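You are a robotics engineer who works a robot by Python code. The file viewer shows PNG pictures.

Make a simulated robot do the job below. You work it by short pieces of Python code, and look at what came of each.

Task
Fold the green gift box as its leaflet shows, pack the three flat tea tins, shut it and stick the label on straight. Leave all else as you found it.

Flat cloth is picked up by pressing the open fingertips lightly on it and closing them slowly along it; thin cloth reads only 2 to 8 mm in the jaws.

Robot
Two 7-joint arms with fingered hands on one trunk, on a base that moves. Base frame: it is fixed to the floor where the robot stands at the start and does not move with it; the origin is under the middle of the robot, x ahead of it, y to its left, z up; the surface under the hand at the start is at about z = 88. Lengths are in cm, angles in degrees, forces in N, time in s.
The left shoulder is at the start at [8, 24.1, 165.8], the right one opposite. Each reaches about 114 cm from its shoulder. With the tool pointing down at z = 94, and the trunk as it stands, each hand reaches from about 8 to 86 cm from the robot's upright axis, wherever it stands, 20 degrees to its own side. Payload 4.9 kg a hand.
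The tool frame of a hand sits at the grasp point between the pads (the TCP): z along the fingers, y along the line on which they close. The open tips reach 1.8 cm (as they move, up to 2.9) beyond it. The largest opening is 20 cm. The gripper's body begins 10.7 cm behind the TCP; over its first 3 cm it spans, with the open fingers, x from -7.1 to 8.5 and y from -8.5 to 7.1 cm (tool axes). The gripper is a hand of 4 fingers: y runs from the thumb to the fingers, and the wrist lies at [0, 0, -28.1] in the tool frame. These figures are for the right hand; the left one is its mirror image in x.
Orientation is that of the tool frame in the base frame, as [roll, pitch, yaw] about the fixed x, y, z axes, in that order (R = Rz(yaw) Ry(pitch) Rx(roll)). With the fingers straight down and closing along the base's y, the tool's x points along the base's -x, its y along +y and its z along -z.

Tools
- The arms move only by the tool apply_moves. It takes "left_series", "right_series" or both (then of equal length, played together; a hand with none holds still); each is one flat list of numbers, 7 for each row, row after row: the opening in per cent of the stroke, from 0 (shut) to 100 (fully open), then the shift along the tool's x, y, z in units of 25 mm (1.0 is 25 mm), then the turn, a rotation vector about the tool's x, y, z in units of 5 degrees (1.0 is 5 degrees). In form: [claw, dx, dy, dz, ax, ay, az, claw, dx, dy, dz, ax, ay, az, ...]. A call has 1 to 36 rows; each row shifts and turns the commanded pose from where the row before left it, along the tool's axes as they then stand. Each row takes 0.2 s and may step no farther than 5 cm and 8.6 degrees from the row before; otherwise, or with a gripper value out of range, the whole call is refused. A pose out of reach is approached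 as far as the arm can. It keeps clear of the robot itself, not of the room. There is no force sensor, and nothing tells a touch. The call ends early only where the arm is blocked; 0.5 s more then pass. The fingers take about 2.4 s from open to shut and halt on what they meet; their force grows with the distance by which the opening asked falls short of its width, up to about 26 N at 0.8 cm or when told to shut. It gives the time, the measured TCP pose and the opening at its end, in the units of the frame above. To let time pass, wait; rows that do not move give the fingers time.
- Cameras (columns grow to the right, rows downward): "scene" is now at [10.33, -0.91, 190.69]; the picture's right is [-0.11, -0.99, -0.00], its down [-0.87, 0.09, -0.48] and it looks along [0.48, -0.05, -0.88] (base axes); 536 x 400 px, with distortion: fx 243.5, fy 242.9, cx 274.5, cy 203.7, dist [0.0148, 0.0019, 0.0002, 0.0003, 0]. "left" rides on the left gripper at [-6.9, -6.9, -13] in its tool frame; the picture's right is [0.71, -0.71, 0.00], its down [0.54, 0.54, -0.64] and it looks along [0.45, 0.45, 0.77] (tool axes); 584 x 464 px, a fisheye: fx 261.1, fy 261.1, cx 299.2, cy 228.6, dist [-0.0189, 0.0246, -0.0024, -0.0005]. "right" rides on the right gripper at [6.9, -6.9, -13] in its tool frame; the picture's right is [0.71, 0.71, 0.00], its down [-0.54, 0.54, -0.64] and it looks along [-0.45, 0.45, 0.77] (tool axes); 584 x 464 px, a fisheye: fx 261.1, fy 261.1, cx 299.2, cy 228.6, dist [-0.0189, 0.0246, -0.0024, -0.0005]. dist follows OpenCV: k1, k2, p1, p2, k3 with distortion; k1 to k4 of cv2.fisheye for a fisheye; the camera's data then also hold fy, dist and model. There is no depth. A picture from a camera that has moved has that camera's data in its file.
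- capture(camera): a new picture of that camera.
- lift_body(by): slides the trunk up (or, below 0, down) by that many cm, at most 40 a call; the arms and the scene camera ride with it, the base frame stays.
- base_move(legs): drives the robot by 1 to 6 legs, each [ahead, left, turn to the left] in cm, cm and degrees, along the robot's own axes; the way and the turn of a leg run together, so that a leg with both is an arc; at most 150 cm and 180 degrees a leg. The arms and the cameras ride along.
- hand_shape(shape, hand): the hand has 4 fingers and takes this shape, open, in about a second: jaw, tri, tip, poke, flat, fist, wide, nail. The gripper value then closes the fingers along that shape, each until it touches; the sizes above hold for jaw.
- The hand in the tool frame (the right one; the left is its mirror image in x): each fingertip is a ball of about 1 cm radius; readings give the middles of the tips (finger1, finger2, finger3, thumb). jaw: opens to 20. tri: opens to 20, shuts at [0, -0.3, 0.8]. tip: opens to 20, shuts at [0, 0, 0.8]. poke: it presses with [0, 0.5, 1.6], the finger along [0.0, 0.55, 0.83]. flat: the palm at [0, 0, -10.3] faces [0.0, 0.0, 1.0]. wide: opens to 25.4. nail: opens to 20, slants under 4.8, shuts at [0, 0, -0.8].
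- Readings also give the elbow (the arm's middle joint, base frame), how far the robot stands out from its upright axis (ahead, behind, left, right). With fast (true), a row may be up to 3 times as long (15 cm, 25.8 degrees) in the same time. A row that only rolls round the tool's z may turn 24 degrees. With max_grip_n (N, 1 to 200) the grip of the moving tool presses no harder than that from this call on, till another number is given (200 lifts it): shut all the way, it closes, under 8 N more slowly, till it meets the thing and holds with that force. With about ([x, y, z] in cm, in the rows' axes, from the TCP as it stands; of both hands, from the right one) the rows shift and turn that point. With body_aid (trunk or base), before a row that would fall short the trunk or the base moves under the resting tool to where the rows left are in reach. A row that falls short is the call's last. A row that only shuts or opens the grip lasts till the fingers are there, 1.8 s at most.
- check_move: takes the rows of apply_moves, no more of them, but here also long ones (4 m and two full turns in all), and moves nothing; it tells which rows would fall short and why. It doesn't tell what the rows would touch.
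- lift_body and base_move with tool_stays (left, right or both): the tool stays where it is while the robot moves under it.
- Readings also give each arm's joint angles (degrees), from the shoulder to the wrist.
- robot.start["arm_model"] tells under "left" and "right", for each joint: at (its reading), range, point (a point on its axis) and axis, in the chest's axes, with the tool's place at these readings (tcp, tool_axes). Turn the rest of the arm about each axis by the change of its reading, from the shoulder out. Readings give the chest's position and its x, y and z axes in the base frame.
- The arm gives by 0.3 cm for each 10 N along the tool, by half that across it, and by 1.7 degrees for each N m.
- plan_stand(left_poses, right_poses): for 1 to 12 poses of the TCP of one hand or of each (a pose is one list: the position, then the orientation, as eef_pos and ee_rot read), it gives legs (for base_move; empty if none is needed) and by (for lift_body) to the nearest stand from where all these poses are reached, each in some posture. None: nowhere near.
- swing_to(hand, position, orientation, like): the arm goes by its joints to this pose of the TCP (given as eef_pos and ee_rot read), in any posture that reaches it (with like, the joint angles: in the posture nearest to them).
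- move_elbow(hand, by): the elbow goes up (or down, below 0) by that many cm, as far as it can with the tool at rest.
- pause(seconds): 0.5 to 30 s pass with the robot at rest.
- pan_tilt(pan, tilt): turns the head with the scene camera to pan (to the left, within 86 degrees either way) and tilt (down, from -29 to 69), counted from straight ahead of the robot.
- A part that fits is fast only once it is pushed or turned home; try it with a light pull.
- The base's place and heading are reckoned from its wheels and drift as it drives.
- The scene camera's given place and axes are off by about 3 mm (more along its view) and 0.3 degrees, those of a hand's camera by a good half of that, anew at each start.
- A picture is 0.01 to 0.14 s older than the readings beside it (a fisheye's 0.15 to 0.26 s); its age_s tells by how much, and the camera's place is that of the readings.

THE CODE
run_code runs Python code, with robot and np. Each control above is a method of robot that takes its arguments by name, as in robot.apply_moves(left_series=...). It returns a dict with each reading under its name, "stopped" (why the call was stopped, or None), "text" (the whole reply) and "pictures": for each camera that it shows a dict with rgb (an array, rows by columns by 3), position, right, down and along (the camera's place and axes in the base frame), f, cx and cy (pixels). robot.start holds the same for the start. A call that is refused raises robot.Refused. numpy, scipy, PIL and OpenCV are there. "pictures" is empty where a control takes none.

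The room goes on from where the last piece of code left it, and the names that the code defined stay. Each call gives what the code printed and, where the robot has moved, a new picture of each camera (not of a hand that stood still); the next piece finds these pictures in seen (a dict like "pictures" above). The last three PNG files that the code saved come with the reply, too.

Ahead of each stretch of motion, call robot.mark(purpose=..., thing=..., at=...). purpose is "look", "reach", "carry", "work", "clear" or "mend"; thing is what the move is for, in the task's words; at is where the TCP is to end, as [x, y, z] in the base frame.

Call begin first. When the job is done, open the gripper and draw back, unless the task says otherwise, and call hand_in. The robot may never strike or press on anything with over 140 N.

Request:
begin()

```text
The code runs in /workdir/runs/start0.
time_s: 0.0
left_eef_pos: [62.69, 27.66, 108.76]
left_ee_rot: [179.9, -0.1, -179.9]
left_finger_gap: 19.99
left_shape: jaw
left_fingertips: [[-11.07, 0.06, 0.79], [-0.02, 10.99, 0.74], [11.02, 0.05, 0.77], [0.03, -11.06, 0.86]]
left_joint angles: [-4.8, 14.7, 10.3, 100.4, -2.8, -114.7, 83.6]
left_elbow: [23.22, 23.36, 123.47]
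right_eef_pos: [61.19, -29.43, 109.57]
right_ee_rot: [180.0, 0.1, -179.9]
right_finger_gap: 20.0
right_shape: jaw
right_fingertips: [[10.86, 0.0, 0.72], [0.01, 11.01, 0.8], [-10.97, 0.09, 0.86], [-0.02, -10.98, 0.82]]
right_joint angles: [54.6, 80.1, -118.2, 103.7, 72.0, -65.6, -34.4]
right_elbow: [36.41, -57.8, 156.04]
trunk travel left (down, up): [-67.5, 16.5]
robot x, y, heading: [0.07, 0.22, -0.2]
stands out: [74.9, 30.0, 39.7, 66.2]
chest position: [0.67, -0.13, 165.79]
chest axes: [[1.0, 0.0, -0.0042], [0.0, 1.0, 0.0011], [0.0042, -0.0011, 1.0]]
head pan, tilt: [-6.2, 60.8]
at 0 s; pictures: scene, right, left
```

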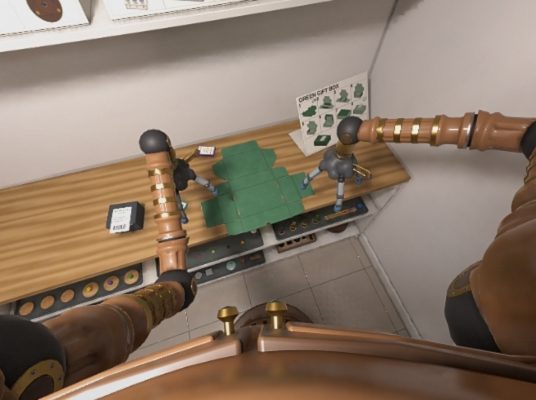

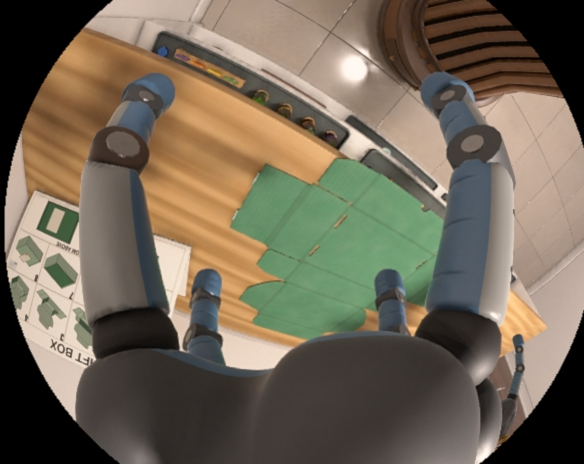

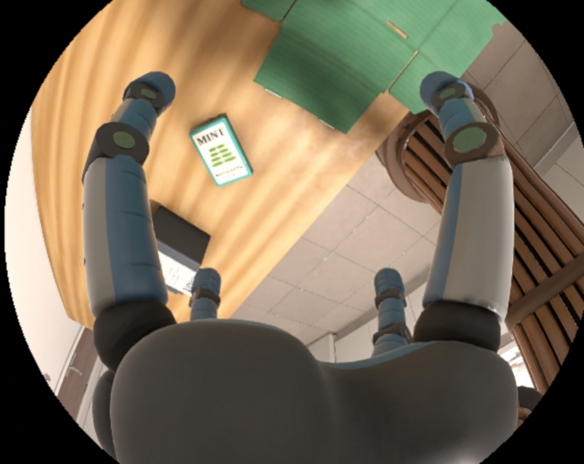

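```python
import numpy as np, cv2, json
from PIL import Image
st=robot.start
print(st.keys())
for k,v in st['pictures'].items():
    print(k,{kk:(vv if kk!='rgb' else vv.shape) for kk,vv in v.items()})
print(st['arm_model'])
def up(img,box,s,name):
    x0,y0,x1,y1=box
    im=cv2.resize(img[y0:y1,x0:x1],None,fx=s,fy=s,interpolation=cv2.INTER_CUBIC)
    Image.fromarray(im).save(name)
P=st['pictures']
up(P['scene']['rgb'],(80,50,420,290),4,'a.png')
up(P['scene']['rgb'],(280,60,390,170),9,'b.png')
up(P['right']['rgb'][::-1,::-1],(380,60,584,290),5,'c.png')
```

```text
dict_keys(['stopped', 'text', 'time_s', 'left_eef_pos', 'left_ee_rot', 'left_finger_gap', 'left_shape', 'left_fingertips', 'left_joint angles', 'left_elbow', 'right_eef_pos', 'right_ee_rot', 'right_finger_gap', 'right_shape', 'right_fingertips', 'right_joint angles', 'right_elbow', 'trunk travel left (down, up)', 'robot x, y, heading', 'stands out', 'chest position', 'chest axes', 'head pan, tilt', 'pictures', 'arm_model'])
scene {'position': array([ 10.33,  -0.91, 190.69]), 'right': array([-1.071e-01, -9.942e-01, -6.000e-04]), 'down': array([-0.8703,  0.0941, -0.4835]), 'along': array([ 0.4808, -0.0513, -0.8754]), 'f': 243.5, 'cx': 274.5, 'cy': 203.7, 'fy': 242.9, 'dist': array([0.0148, 0.0019, 0.0002, 0.0003, 0.    ]), 'model': 'radial', 'age_s': 0.041, 'rgb': (400, 536, 3)}
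right {'position': array([ 54.21, -36.29, 122.55]), 'right': array([-7.072e-01,  7.070e-01, -5.000e-04]), 'down': array([0.541 , 0.5415, 0.6436]), 'along': array([ 0.4552,  0.4548, -0.7654]), 'f': 261.1, 'cx': 299.2, 'cy': 228.6, 'fy': 261.1, 'dist': array([-0.0189,  0.0246, -0.0024, -0.0005]), 'model': 'fisheye', 'age_s': 0.257, 'rgb': (464, 584, 3)}
left {'position': array([ 69.77,  20.71, 121.96]), 'right': array([-7.066e-01, -7.076e-01, -5.000e-04]), 'down': array([-0.5413,  0.5401,  0.6444]), 'along': array([-0.4557,  0.4556, -0.7647]), 'f': 261.1, 'cx': 299.2, 'cy': 228.6, 'fy': 261.1, 'dist': array([-0.0189,  0.0246, -0.0024, -0.0005]), 'model': 'fisheye', 'age_s': 0.209, 'rgb': (464, 584, 3)}
{'left': {'at': [-4.78, 14.71, 10.3, 100.41, -2.84, -114.68, 83.61], 'range': [[-107.0, 107.0], [-66.0, 124.0], [-147.0, 147.0], [2.0, 147.0], [-164.0, 164.0], [-115.0, 115.0], [-172.0, 172.0]], 'point': [[7.26, 24.28, 11.05], [7.3, 24.27, 0.02], [10.75, 23.97, -12.94], [22.78, 23.69, -42.14], [36.44, 25.02, -40.28], [61.7, 27.87, -28.37], [61.75, 27.86, -35.37]], 'axis': [[-0.0042, 0.0011, 1.0], [-0.0833, -0.9965, 0.0007], [-0.257, 0.0222, 0.9661], [0.0903, -0.9948, 0.0468], [-0.8999, -0.1017, -0.4241], [0.1114, -0.9938, 0.0019], [-0.0074, 0.0011, 1.0]], 'slides': [False, False, False, False, False, False, False], 'tcp': [61.9, 27.84, -56.44], 'tool_axes': [[-1.0, 0.0, -0.0074], [0.0, 1.0, -0.0011], [0.0074, -0.0011, -1.0]]}, 'right': {'at': [54.56, 80.11, -118.22, 103.75, 72.04, -65.59, -34.36], 'range': [[-107.0, 107.0], [-66.0, 124.0], [-147.0, 147.0], [2.0, 147.0], [-164.0, 164.0], [-115.0, 115.0], [-172.0, 172.0]], 'point': [[7.26, -23.91, 11.1], [7.3, -23.92, 0.07], [14.98, -34.69, -2.19], [35.67, -57.43, -9.39], [45.46, -50.17, -15.94], [59.99, -29.1, -27.46], [60.05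, -29.11, -34.46]], 'axis': [[0.0042, -0.0011, -1.0], [-0.8147, -0.5798, -0.0028], [0.5719, -0.8028, -0.1685], [0.4694, 0.1518, 0.8698], [0.5175, 0.7509, -0.4103], [0.8253, -0.5647, 0.0076], [0.0081, -0.0016, -1.0]], 'slides': [False, False, False, False, False, False, False], 'tcp': [60.22, -29.14, -55.53], 'tool_axes': [[-1.0, 0.0004, -0.0081], [0.0004, 1.0, -0.0016], [0.0081, -0.0016, -1.0]]}}
at 0 s; pictures: a.png, b.png, c.png
```

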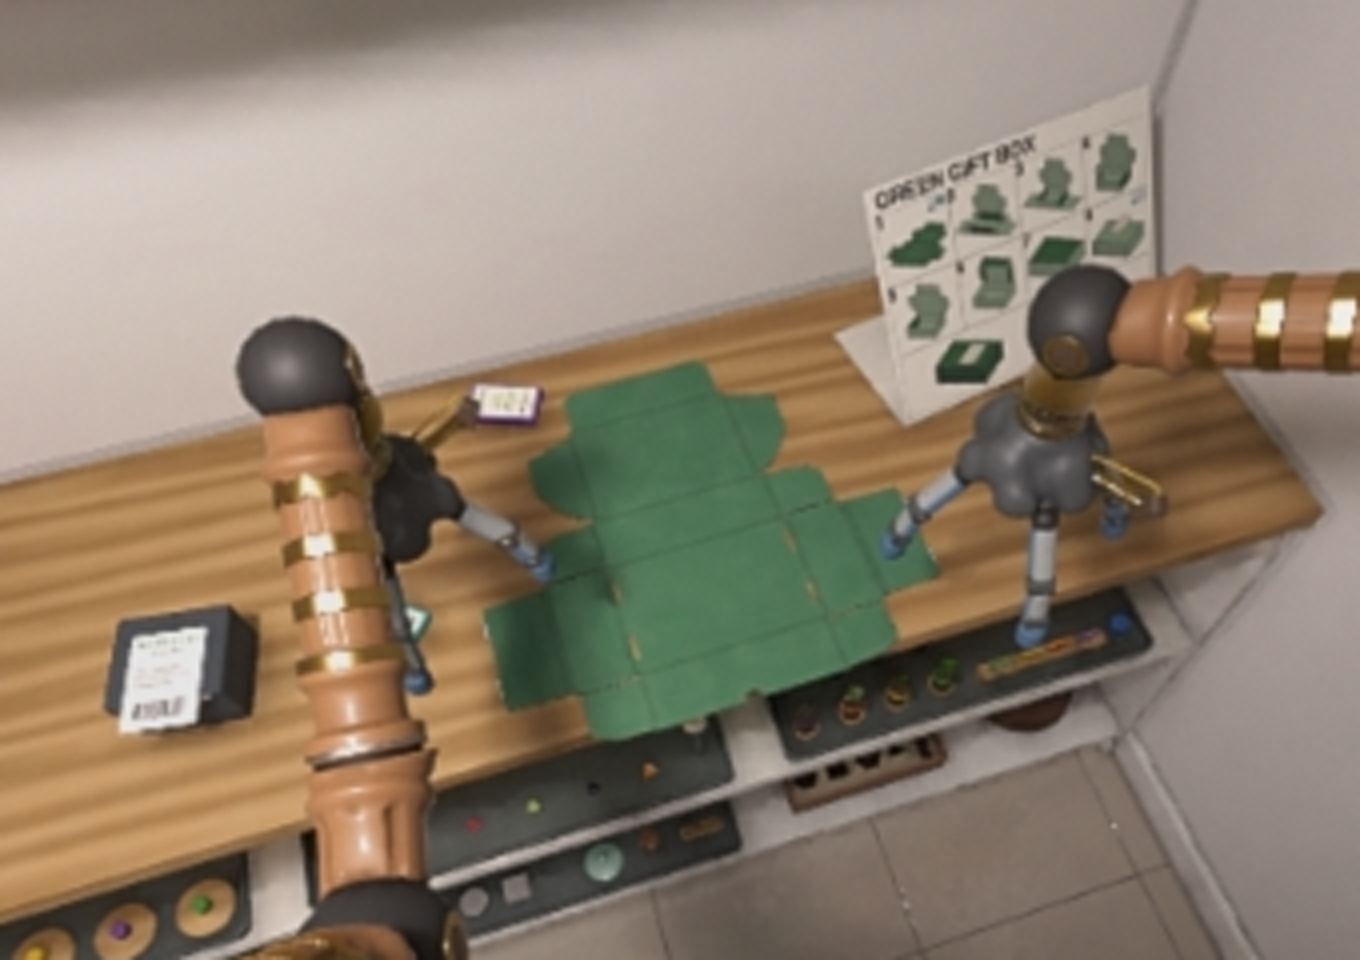

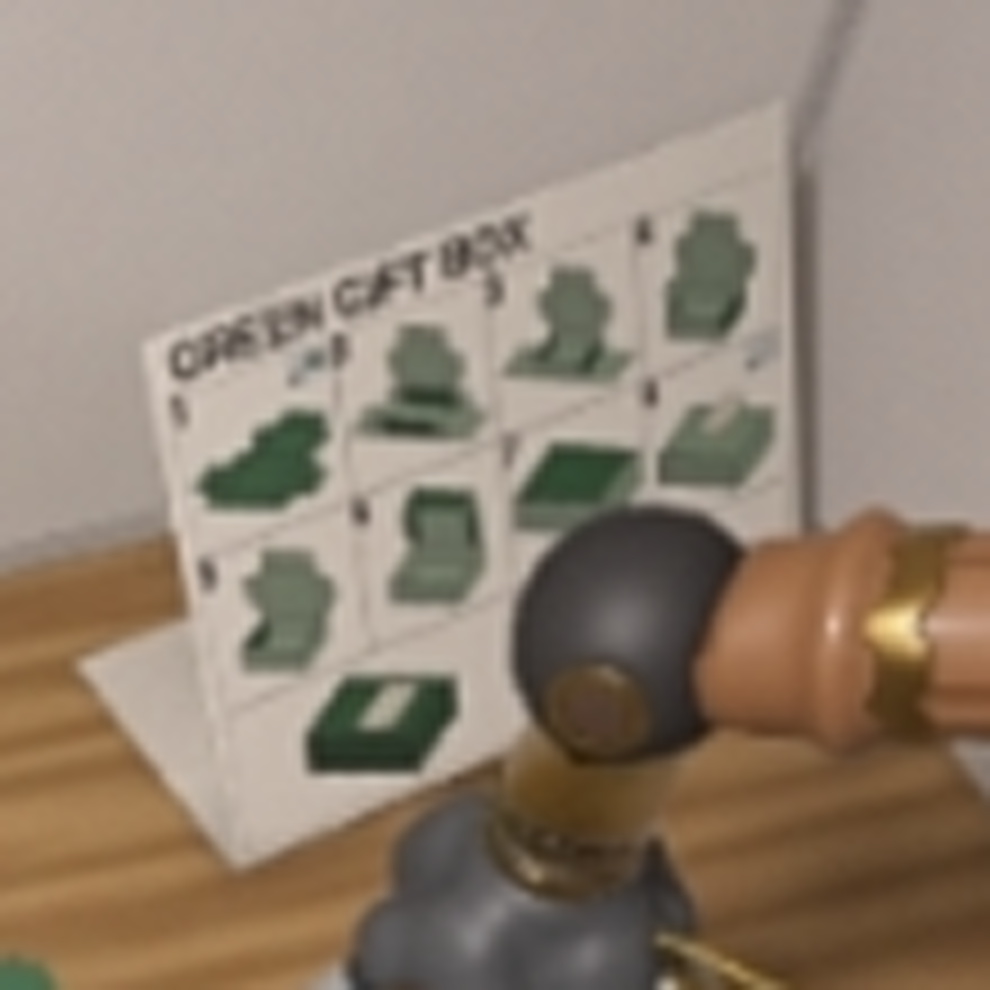

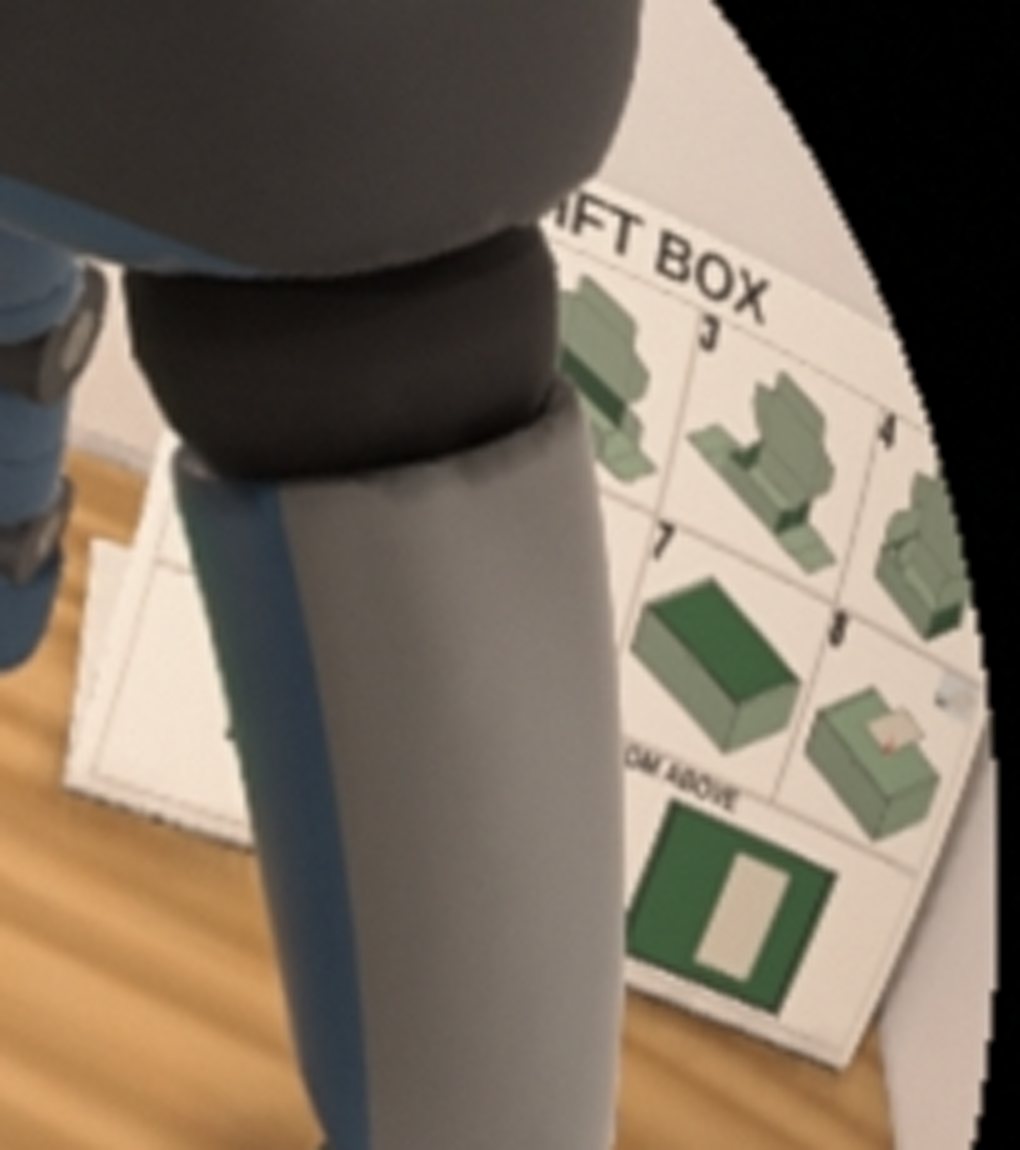

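```python
from scipy.spatial.transform import Rotation as Rot
def camR(c): return np.array([c['right'],c['down'],c['along']],float)
def proj(c,Pw):
    Pw=np.asarray(Pw,float); sh=Pw.shape[:-1]
    Q=(Pw.reshape(-1,3)-c['position'])@camR(c).T
    d=c['dist']
    if c['model']=='fisheye':
        r=np.hypot(Q[:,0],Q[:,1]); th=np.arctan2(r,Q[:,2])
        td=th*(1+d[0]*th**2+d[1]*th**4+d[2]*th**6+d[3]*th**8)
        s=td/np.maximum(r,1e-9)
        u=c['f']*Q[:,0]*s+c['cx']; v=c['fy']*Q[:,1]*s+c['cy']
        bad=th>1.5
    else:
        z=np.maximum(Q[:,2],1e-6); x=Q[:,0]/z; y=Q[:,1]/z; r2=x*x+y*y
        k=1+d[0]*r2+d[1]*r2**2+d[4]*r2**3
        xd=x*k+2*d[2]*x*y+d[3]*(r2+2*x*x); yd=y*k+d[2]*(r2+2*y*y)+2*d[3]*x*y
        u=c['f']*xd+c['cx']; v=c['fy']*yd+c['cy']; bad=Q[:,2]<=0
    u[bad]=-1e4; v[bad]=-1e4
    return np.stack([u,v],-1).reshape(sh+(2,))
def ray(c,uv):
    uv=np.asarray(uv,float).reshape(-1,2); d=c['dist']
    xd=(uv[:,0]-c['cx'])/c['f']; yd=(uv[:,1]-c['cy'])/c['fy']
    if c['model']=='fisheye':
        td=np.hypot(xd,yd); th=td.copy()
        for i in range(20):
            th=th-(th*(1+d[0]*th**2+d[1]*th**4+d[2]*th**6+d[3]*th**8)-td)/(1+3*d[0]*th**2+5*d[1]*th**4+7*d[2]*th**6+9*d[3]*th**8)
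        s=np.sin(th)/np.maximum(td,1e-9)
        Q=np.stack([xd*s,yd*s,np.cos(th)],-1)
    else:
        x,y=xd.copy(),yd.copy()
        for i in range(20):
            r2=x*x+y*y; k=1+d[0]*r2+d[1]*r2**2+d[4]*r2**3
            x,y=(xd-2*d[2]*x*y-d[3]*(r2+2*x*x))/k,(yd-d[2]*(r2+2*y*y)-2*d[3]*x*y)/k
        Q=np.stack([x,y,np.ones_like(x)],-1); Q/=np.linalg.norm(Q,axis=1)[:,None]
    return Q@camR(c)
def onz(c,uv,z):
    D=ray(c,uv); t=(z-c['position'][2])/D[:,2]
    return (c['position']+D*t[:,None]).squeeze()
def tri(obs):
    A=np.zeros((3,3)); b=np.zeros(3)
    for c,uv in obs:
        d=ray(c,uv)[0]; M=np.eye(3)-np.outer(d,d); A+=M; b+=M@c['position']
    p=np.linalg.solve(A,b)
    return p,[round(float(np.linalg.norm(np.cross(p-c['position'],ray(c,uv)[0]))),2) for c,uv in obs]
def top(c,xr,yr,z,s=12,name=None,grid=5):
    xs=np.arange(xr[1],xr[0],-1/s); ys=np.arange(yr[1],yr[0],-1/s)
    X,Y=np.meshgrid(xs,ys,indexing='ij')
    uv=proj(c,np.stack([X,Y,np.full_like(X,z)],-1)).astype(np.float32)
    im=cv2.remap(c['rgb'],uv[...,0],uv[...,1],cv2.INTER_CUBIC)
    if grid:
        for x in range(int(np.ceil(xr[0]/grid))*grid,int(xr[1])+1,grid):
            r=int(round((xr[1]-x)*s)); cv2.putText(im,str(x),(2,r+4),0,0.4,(255,0,0),1)
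            for y in range(int(np.ceil(yr[0]/grid))*grid,int(yr[1])+1,grid):
                cc=int(round((yr[1]-y)*s)); cv2.drawMarker(im,(cc,r),(255,0,0),0,5,1)
        for y in range(int(np.ceil(yr[0]/grid))*grid,int(yr[1])+1,grid):
            cv2.putText(im,str(y),(int((yr[1]-y)*s)-8,12),0,0.4,(255,0,0),1)
    if name: Image.fromarray(im).save(name)
    return im
top(P['scene'],(35,110),(-65,60),88,10,'a.png')
top(P['right'],(40,105),(-45,30),88,14,'b.png')
top(P['left'],(35,100),(-15,60),88,14,'c.png')
```

```text
at 0 s; pictures: a.png, b.png, c.png
```

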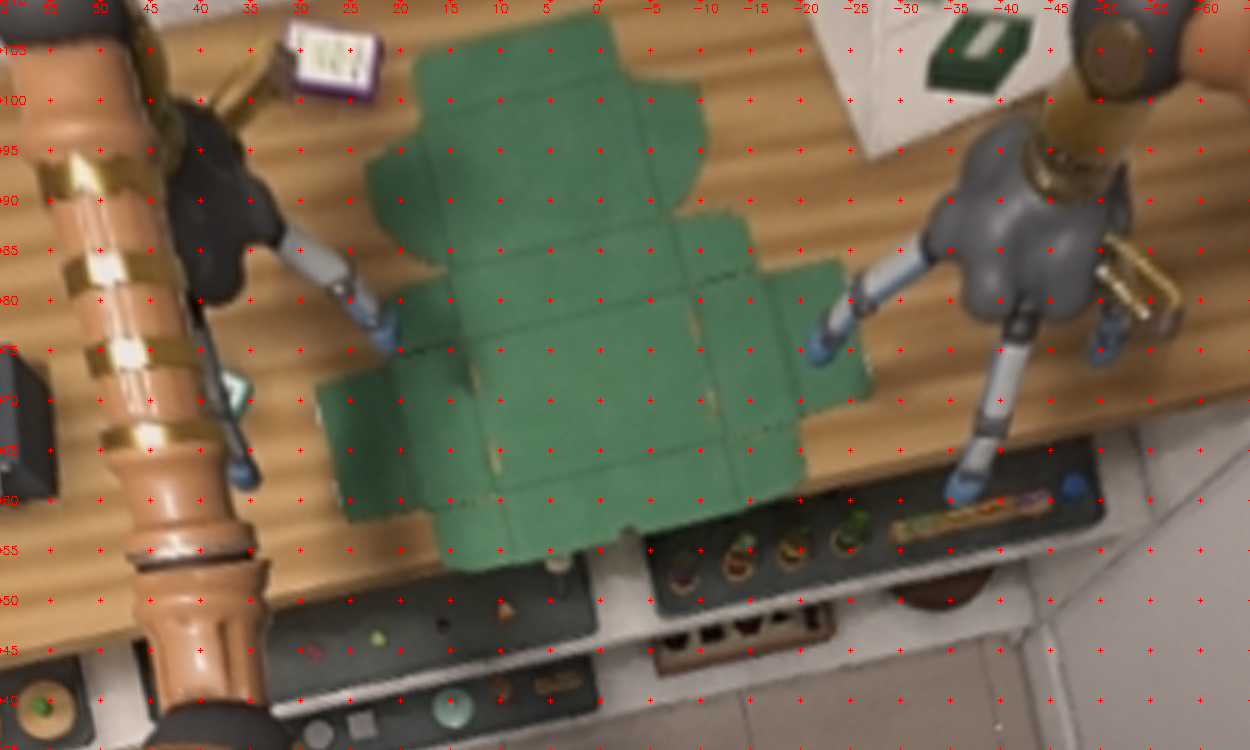

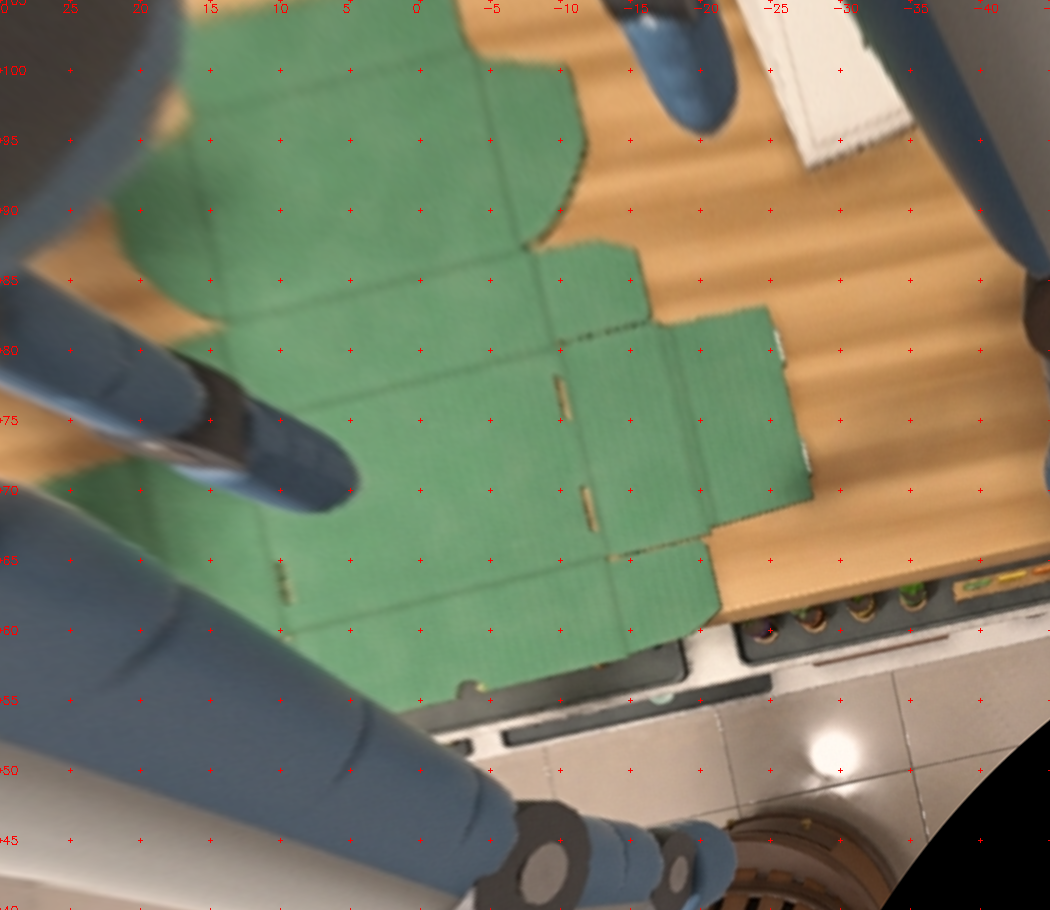

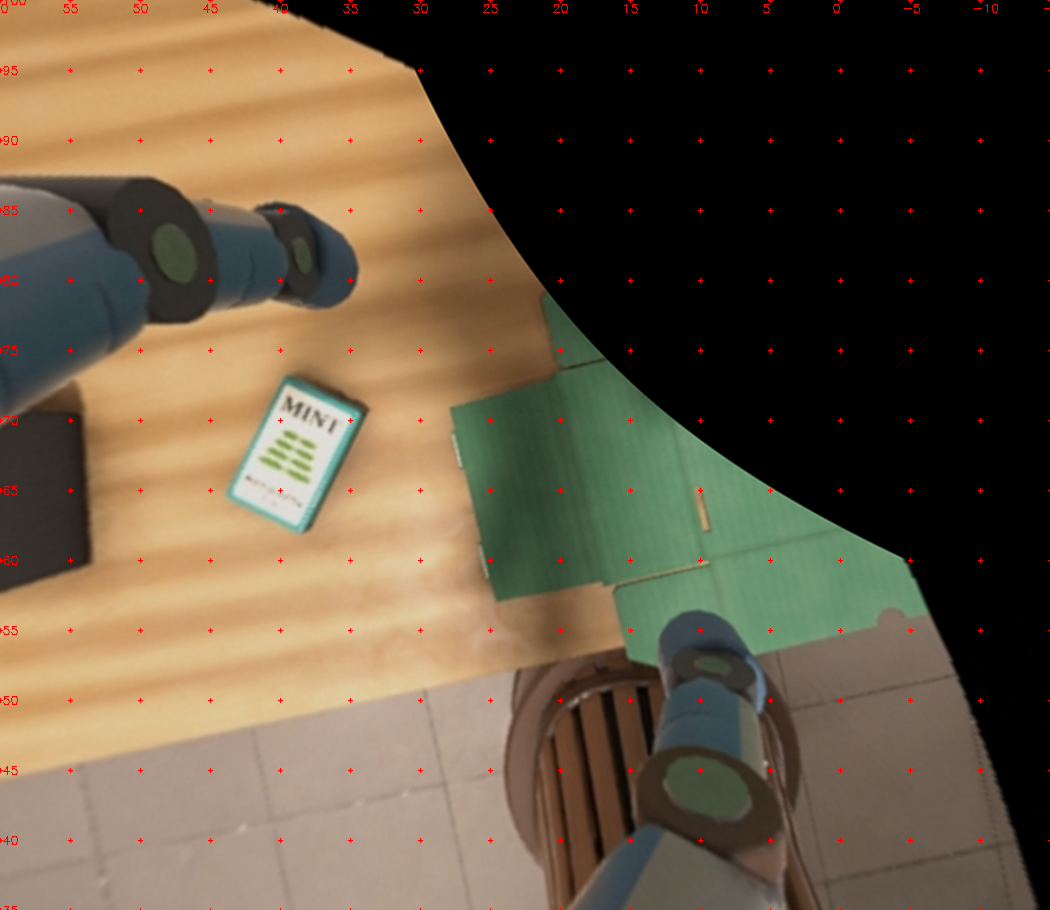

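```python
S,Rc,Lc=P['scene'],P['right'],P['left']
# leaflet corners
for nm,uv in [('BL',(280+240/9,60+868/9)),('tableFR',(80+1322/4,50+515/4)),('back1',(80+0/4,50+482/4)),('back2',(80+870/4,50+280/4)),('foot',(280+78/9,60+662/9))]:
    print(nm,onz(S,uv,88).round(1))
def rpix(x,y): return (583-(380+x/5),463-(60+y/5))
print('BR',onz(Rc,rpix(845,1068),88).round(1),'BL',onz(Rc,rpix(65,783),88).round(1))
print('3',tri([(S,(280+494/9,60+290/9)),(Rc,rpix(708,332))]))
print('4',tri([(S,(280+643/9,60+235/9)),(Rc,rpix(887,430))]))
print('8',tri([(S,(280+652/9,60+395/9)),(Rc,rpix(838,630))]))
print('7',tri([(S,(280+508/9,60+455/9)),(Rc,rpix(662,542))]))
print('BL',tri([(S,(280+240/9,60+868/9)),(Rc,rpix(65,783))]))
up(Rc['rgb'],(215,140,465,350),5,'a.png')
up(Lc['rgb'],(170,0,500,200),4,'b.png')
up(S['rgb'],(190,130,325,245),9,'c.png')
```

```text
BL [ 93.9 -27.3  88. ]
tableFR [ 73.7 -77.1  88. ]
back1 [97.  90.8 88. ]
back2 [121.8 -26.6  88. ]
foot [111.6 -19.9  88. ]
BR [109.6 -67.2  88. ] BL [ 93.2 -27.7  88. ]
3 (array([114.81560946, -42.72358491, 110.56148919]), [0.19, 0.19])
4 (array([118.46065626, -52.22730197, 110.58978877]), [0.28, 0.28])
8 (array([114.87164333, -54.15536503, 102.57351563]), [0.32, 0.32])
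7 (array([110.92818683, -44.53943615, 102.51157159]), [0.28, 0.28])
BL (array([ 94.66930321, -27.48593577,  86.84334983]), [0.15, 0.15])
at 0 s; pictures: a.png, b.png, c.png
```

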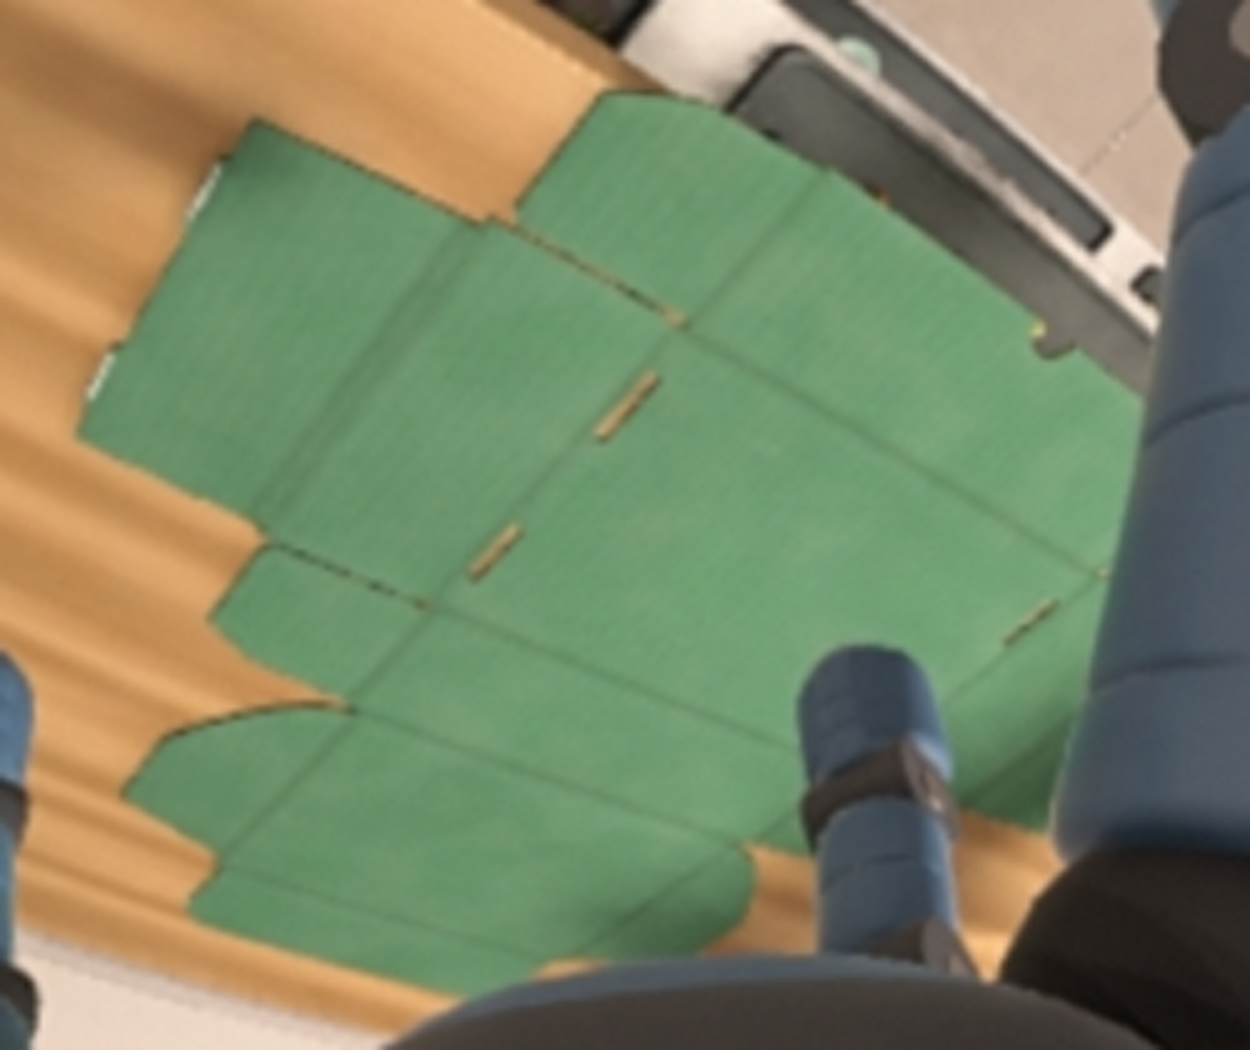

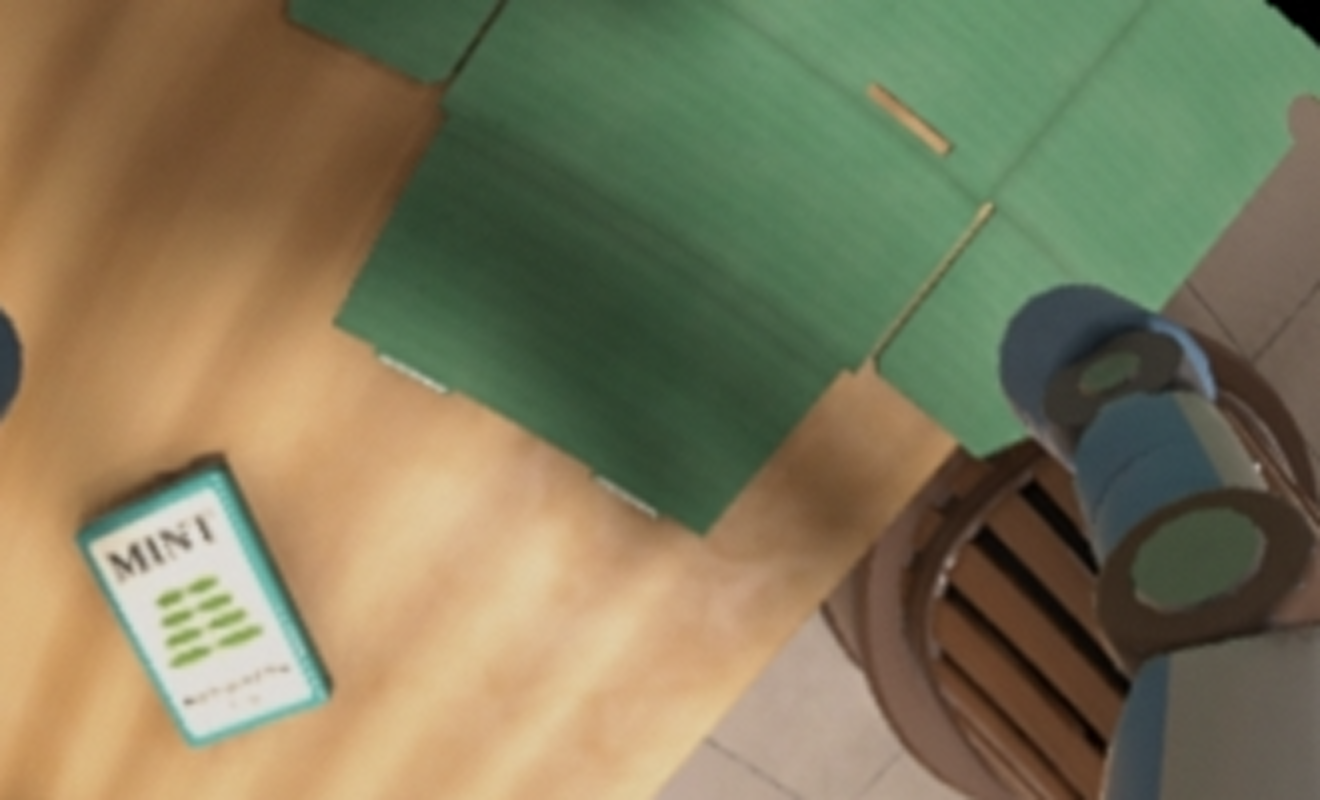

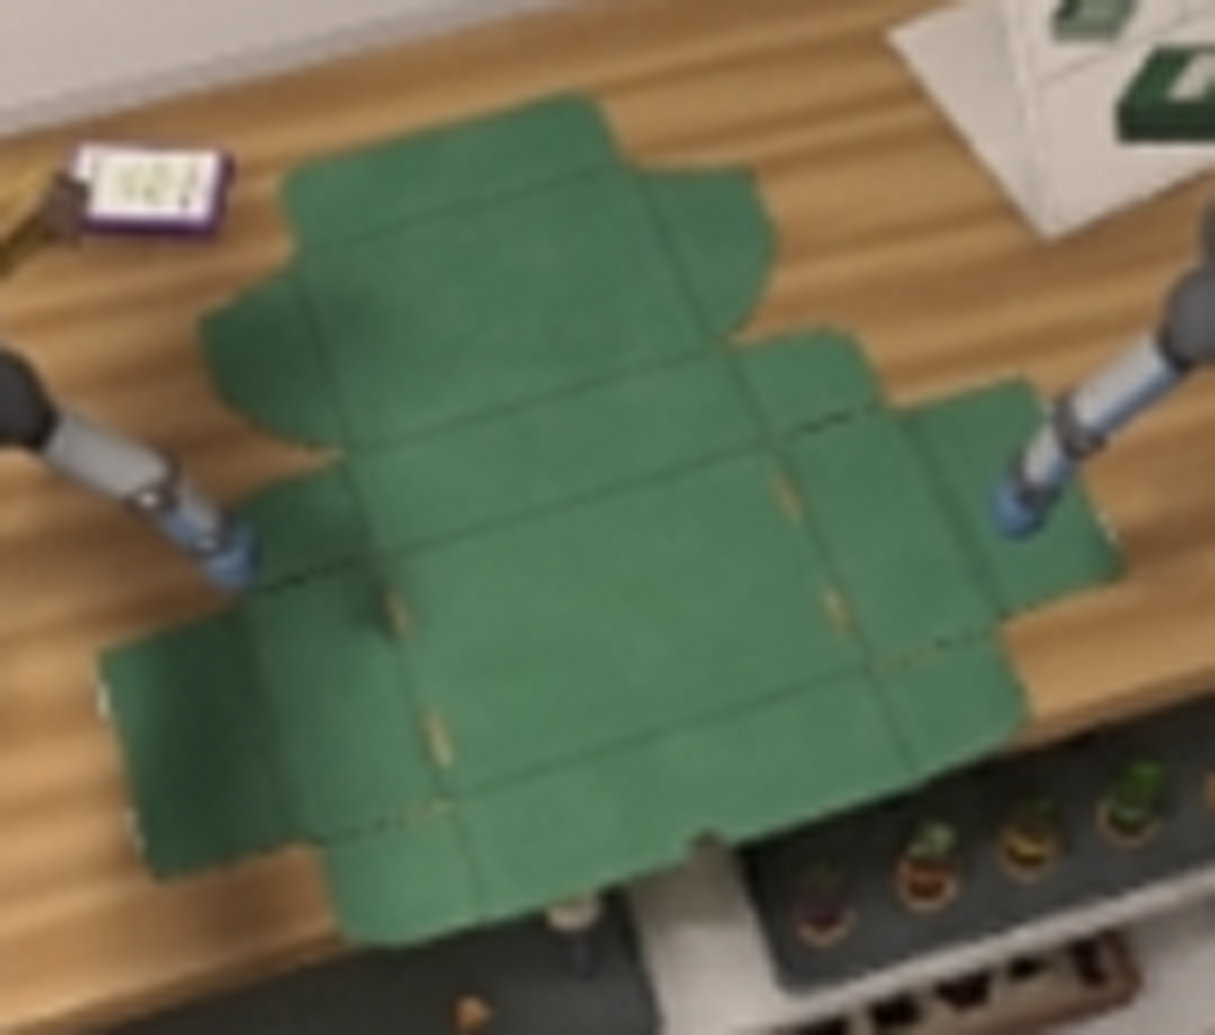

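```python
def show(r,keys=None):
    print('t',r['time_s'],'stopped',r['stopped'])
    for h in ('left','right'):
        print(h,r[h+'_eef_pos'],r[h+'_ee_rot'],'gap',r[h+'_finger_gap'],r[h+'_shape'],'elbow',r[h+'_elbow'],'q',r[h+'_joint angles'])
    print('chest',r['chest position'],'robot',r['robot x, y, heading'],'out',r['stands out'])
robot.mark(purpose='reach',thing='green gift box',at=[83.6,-23.7,109.6])
r=robot.base_move(legs=[[16.8,-9.4,12.2]])
show(r); print(r['text'])
```

```text
t 2.4 stopped None
left [73.54, 32.6, 108.84] [180.0, -0.1, -168.0] gap 19.99 jaw elbow [35.76, 20.76, 123.73] q [-4.8, 14.7, 10.3, 100.5, -2.9, -114.7, 83.6]
right [83.69, -23.39, 109.59] [179.9, -0.1, -168.1] gap 20.0 jaw elbow [65.37, -56.22, 156.13] q [54.6, 80.1, -118.2, 103.7, 72.2, -65.6, -34.5]
chest [18.45, -7.46, 165.7] robot [17.85, -7.45, 12.0] out [75.0, 30.0, 39.6, 66.3]
time_s: 2.4
left_eef_pos: [73.54, 32.6, 108.84]
left_ee_rot: [180.0, -0.1, -168.0]
left_finger_gap: 19.99
left_shape: jaw
left_fingertips: [[-11.07, 0.06, 0.79], [-0.02, 10.99, 0.74], [11.02, 0.05, 0.77], [0.03, -11.06, 0.86]]
left_joint angles: [-4.8, 14.7, 10.3, 100.5, -2.9, -114.7, 83.6]
left_elbow: [35.76, 20.76, 123.73]
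right_eef_pos: [83.69, -23.39, 109.59]
right_ee_rot: [179.9, -0.1, -168.1]
right_finger_gap: 20.0
right_shape: jaw
right_fingertips: [[10.86, 0.0, 0.72], [0.01, 11.01, 0.8], [-10.97, 0.09, 0.86], [-0.02, -10.98, 0.82]]
right_joint angles: [54.6, 80.1, -118.2, 103.7, 72.2, -65.6, -34.5]
right_elbow: [65.37, -56.22, 156.13]
trunk travel left (down, up): [-67.5, 16.5]
robot x, y, heading: [17.85, -7.45, 12.0]
stands out: [75.0, 30.0, 39.6, 66.3]
chest position: [18.45, -7.46, 165.7]
chest axes: [[0.9783, 0.2072, -0.0052], [-0.2072, 0.9783, 0.0014], [0.0054, -0.0003, 1.0]]
head pan, tilt: [-6.2, 60.8]
at 2 s; pictures: scene, right, left
```

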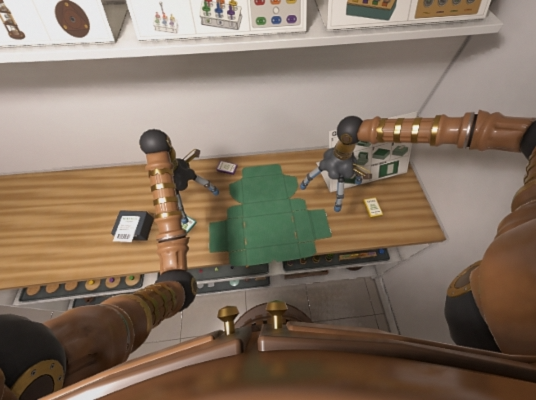

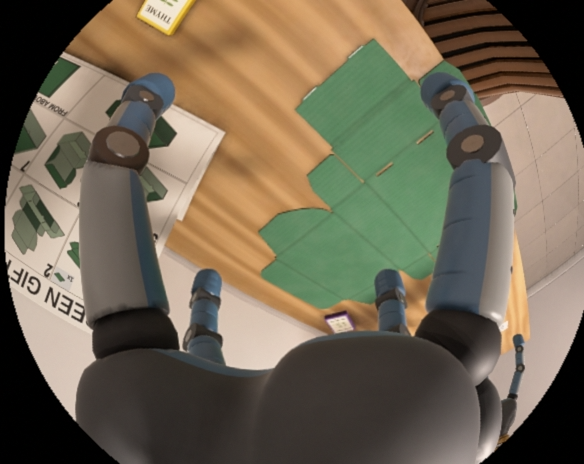

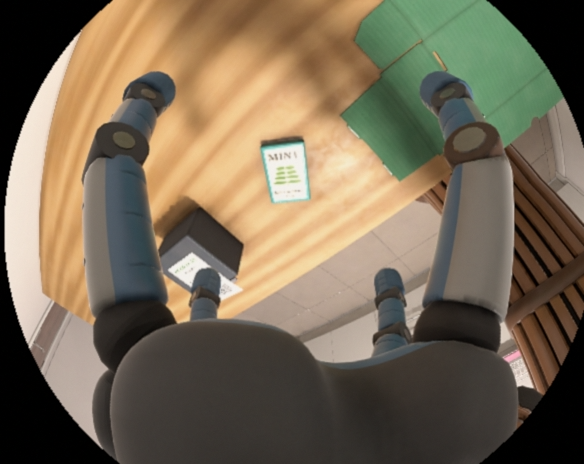

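```python
from scipy.spatial.transform import Slerp
P1=dict(seen); last=r
YAW=12.0
Rz=lambda a: Rot.from_euler('z',a,degrees=True).as_matrix()
Ry=lambda a: Rot.from_euler('y',a,degrees=True).as_matrix()
Rx=lambda a: Rot.from_euler('x',a,degrees=True).as_matrix()
def meas(r,h): return np.array(r[h+'_eef_pos'],float),Rot.from_euler('xyz',r[h+'_ee_rot'],degrees=True).as_matrix()
cmd={h:[*meas(r,h),100.0] for h in('left','right')}
def ang(A,B): return np.degrees(Rot.from_matrix(A.T@B).magnitude())
def rows_of(h,poses):
    p,R,g=cmd[h]; out=[]
    for (p2,R2,g2) in poses:
        d=R.T@(np.array(p2)-p)/2.5; w=np.degrees(Rot.from_matrix(R.T@R2).as_rotvec())/5
        out+= [float(np.clip(g2,0,100))]+[float(x) for x in d]+[float(x) for x in w]
        p,R=np.array(p2,float),R2
    return out
def lerp(a,b,n,ease=False):
    sl=Slerp([0,1],Rot.from_matrix([a[1],b[1]])); o=[]
    for i in range(1,n+1):
        t=i/n
        if ease: t=0.5*t+0.5*(3*t*t-2*t**3)
        o.append((a[0]+(np.array(b[0])-a[0])*t,sl(t).as_matrix(),a[2]+(b[2]-a[2])*t))
    return o
def nrows(a,b,v=3.5,w=6.5): return max(1,int(np.ceil(max(np.linalg.norm(np.array(b[0])-a[0])/v,ang(a[1],b[1])/w))))
def check(left=None,right=None):
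    kw={}
    if left: kw['left_series']=rows_of('left',left)
    if right: kw['right_series']=rows_of('right',right)
    return robot.check_move(**kw)['text']
def run(left=None,right=None,quiet=False,**opt):
    global last
    n=max(len(left or []),len(right or []))
    ser={h:(list(s)+[s[-1]]*(n-len(s))) for h,s in(('left',left),('right',right)) if s}
    k=int(np.ceil(n/36)); m=int(np.ceil(n/k))
    for i in range(0,n,m):
        kw={h+'_series':rows_of(h,s[i:i+m]) for h,s in ser.items()}
        r=robot.apply_moves(**kw,**opt); last=r
        for h,s in ser.items():
            e=s[i:i+m][-1]; cmd[h]=[np.array(e[0],float),e[1],e[2]]
        if r['stopped']:
            print('STOPPED',r['text'][:600])
            for h in ser: cmd[h][0],cmd[h][1]=meas(r,h)
            break
    if not quiet:
        show(r)
        for h in ser:
            p,R=meas(r,h); print(h,'err',(p-cmd[h][0]).round(2),round(ang(R,cmd[h][1]),2))
    return r
# camera mount in tool frame
CAM={}
for h in('left','right'):
    p,R=meas(r,h); c=P1[h]; CAM[h]=(R.T@(c['position']-p),camR(c)@R)
    print(h,CAM[h])
def pose_for_cam(h,cpos,target,pix=(295,170),up=(0,0,-1)):
    c=dict(P1[h]); c.update(right=np.array([1,0,0.]),down=np.array([0,1,0.]),along=np.array([0,0,1.]))
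    d=ray(c,pix)[0]; t=np.array(target,float)-cpos; t/=np.linalg.norm(t)
    Rwc,_=Rot.align_vectors([t,-np.array(up,float)],[d,[0,1,0]],weights=[1000,1])
    Rt=Rwc.as_matrix()@CAM[h][1]
    return np.array(cpos)-Rt@CAM[h][0],Rt
p,R=pose_for_cam('right',np.array([78,-36,121.]),[106,-45,102])
print(p,Rot.from_matrix(R).as_euler('xyz',degrees=True),ang(R,cmd['right'][1]))
for t in([11,0,.8],[0,11,.8],[-11,0,.8],[0,-11,.8],[0,0,-28.1]): print((p+R@t).round(1))
goal=(p,R,100.); path=lerp(cmd['right'],goal,nrows(cmd['right'],goal),True)
print(len(path),check(right=path))
print('thyme',onz(P1['scene'],(373,207),89))
for uv in[(0,62),(250,48),(500,32)]: print(uv,tri([(P1['scene'],uv),(P1['scene'],(uv[0]+1,uv[1]))])[0].round(0), ray(P1['scene'],uv))
```

```text
left (array([ -6.84246401,  -6.94921201, -13.0319622 ]), array([[ 0.70800267, -0.70623028,  0.0020357 ],
       [ 0.54153573,  0.54108192, -0.64335582],
       [ 0.45326722,  0.45659492,  0.76559227]]))
right (array([  6.83552515,  -6.99348355, -12.84031478]), array([[ 0.70851749,  0.70566392,  0.00086821],
       [-0.54017944,  0.54315258, -0.64269677],
       [-0.45396998,  0.45503657,  0.76610419]]))
[ 92.28704004 -40.2066517  114.77843167] [157.47320805  20.40768697 113.76573401] 79.10732146199261
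[ 88.5 -30.9 110.3]
[101.4 -34.9 118. ]
[ 96.8 -49.8 117.9]
[ 84.  -45.8 110.1]
[ 78.8 -36.3 139.1]
13 every row is in reach
right fingertips at the last pose, as now bent (base frame): [[88.3, -30.9, 110.5], [101.1, -34.9, 118.2], [96.6, -49.6, 118.1], [83.8, -45.7, 110.3]]
thyme [ 86.82707156 -46.80117484  89.        ]
(0, 62) [ 28.  -6. 191.] [[ 0.54338195  0.7499619  -0.37740604]]
(250, 48) [ 28.  -6. 191.] [[ 0.86153302  0.17267316 -0.47752094]]
(500, 32) [ 28.  -6. 191.] [[ 0.77470168 -0.52113235 -0.3581265 ]]
at 2 s; pictures: scene
```

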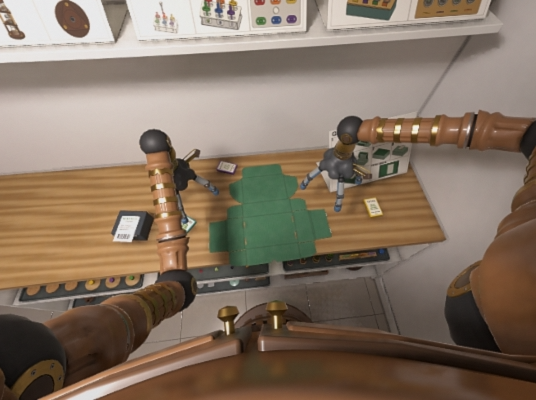

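```python
p,R=pose_for_cam('right',np.array([81,-39,122.]),[109,-44,100])
print(p,Rot.from_matrix(R).as_euler('xyz',degrees=True),ang(R,cmd['right'][1]))
n=np.array([-0.8,-0.33,0.5])
for t in([11,0,.8],[0,11,.8],[-11,0,.8],[0,-11,.8],[0,0,-28.1]): q=p+R@t; print(q.round(1),round((q-[110.9,-44.5,102.5])@n,1))
goal=(p,R,100.); path=lerp(cmd['right'],goal,nrows(cmd['right'],goal),True)
robot.mark(purpose='look',thing='leaflet',at=list(p))
r=run(right=path)
c=robot.capture(camera='right')['pictures']['right']; LF=c
up(c['rgb'][::-1,::-1],(110,110,470,464),3.6,'a.png')
```

```text
[ 95.15087207 -41.15402133 114.54102179] [161.27057606  17.14649687 122.68317185] 70.49955082574066
[ 89.8 -32.4 110.6] 16.9
[103.7 -34.7 117.2] 9.9
[101.2 -50.  117.1] 16.9
[ 87.3 -47.7 110.4] 23.9
[ 83.3 -39.4 140. ] 39.1
t 5.7 stopped None
left [73.34, 32.66, 108.75] [180.0, 0.0, -168.0] gap 19.99 jaw elbow [35.72, 20.33, 123.57] q [-4.7, 14.7, 10.3, 100.2, -2.9, -114.5, 83.6]
right [94.84, -41.08, 114.68] [161.5, 17.0, 122.8] gap 20.0 jaw elbow [52.72, -65.61, 151.27] q [76.0, 72.8, -109.2, 105.2, 44.8, -63.8, 19.1]
chest [18.37, -7.54, 165.86] robot [17.82, -7.45, 12.0] out [79.9, 30.0, 39.7, 73.0]
right err [-0.31  0.07  0.14] 0.27
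at 6 s; pictures: scene, right, a.png
```

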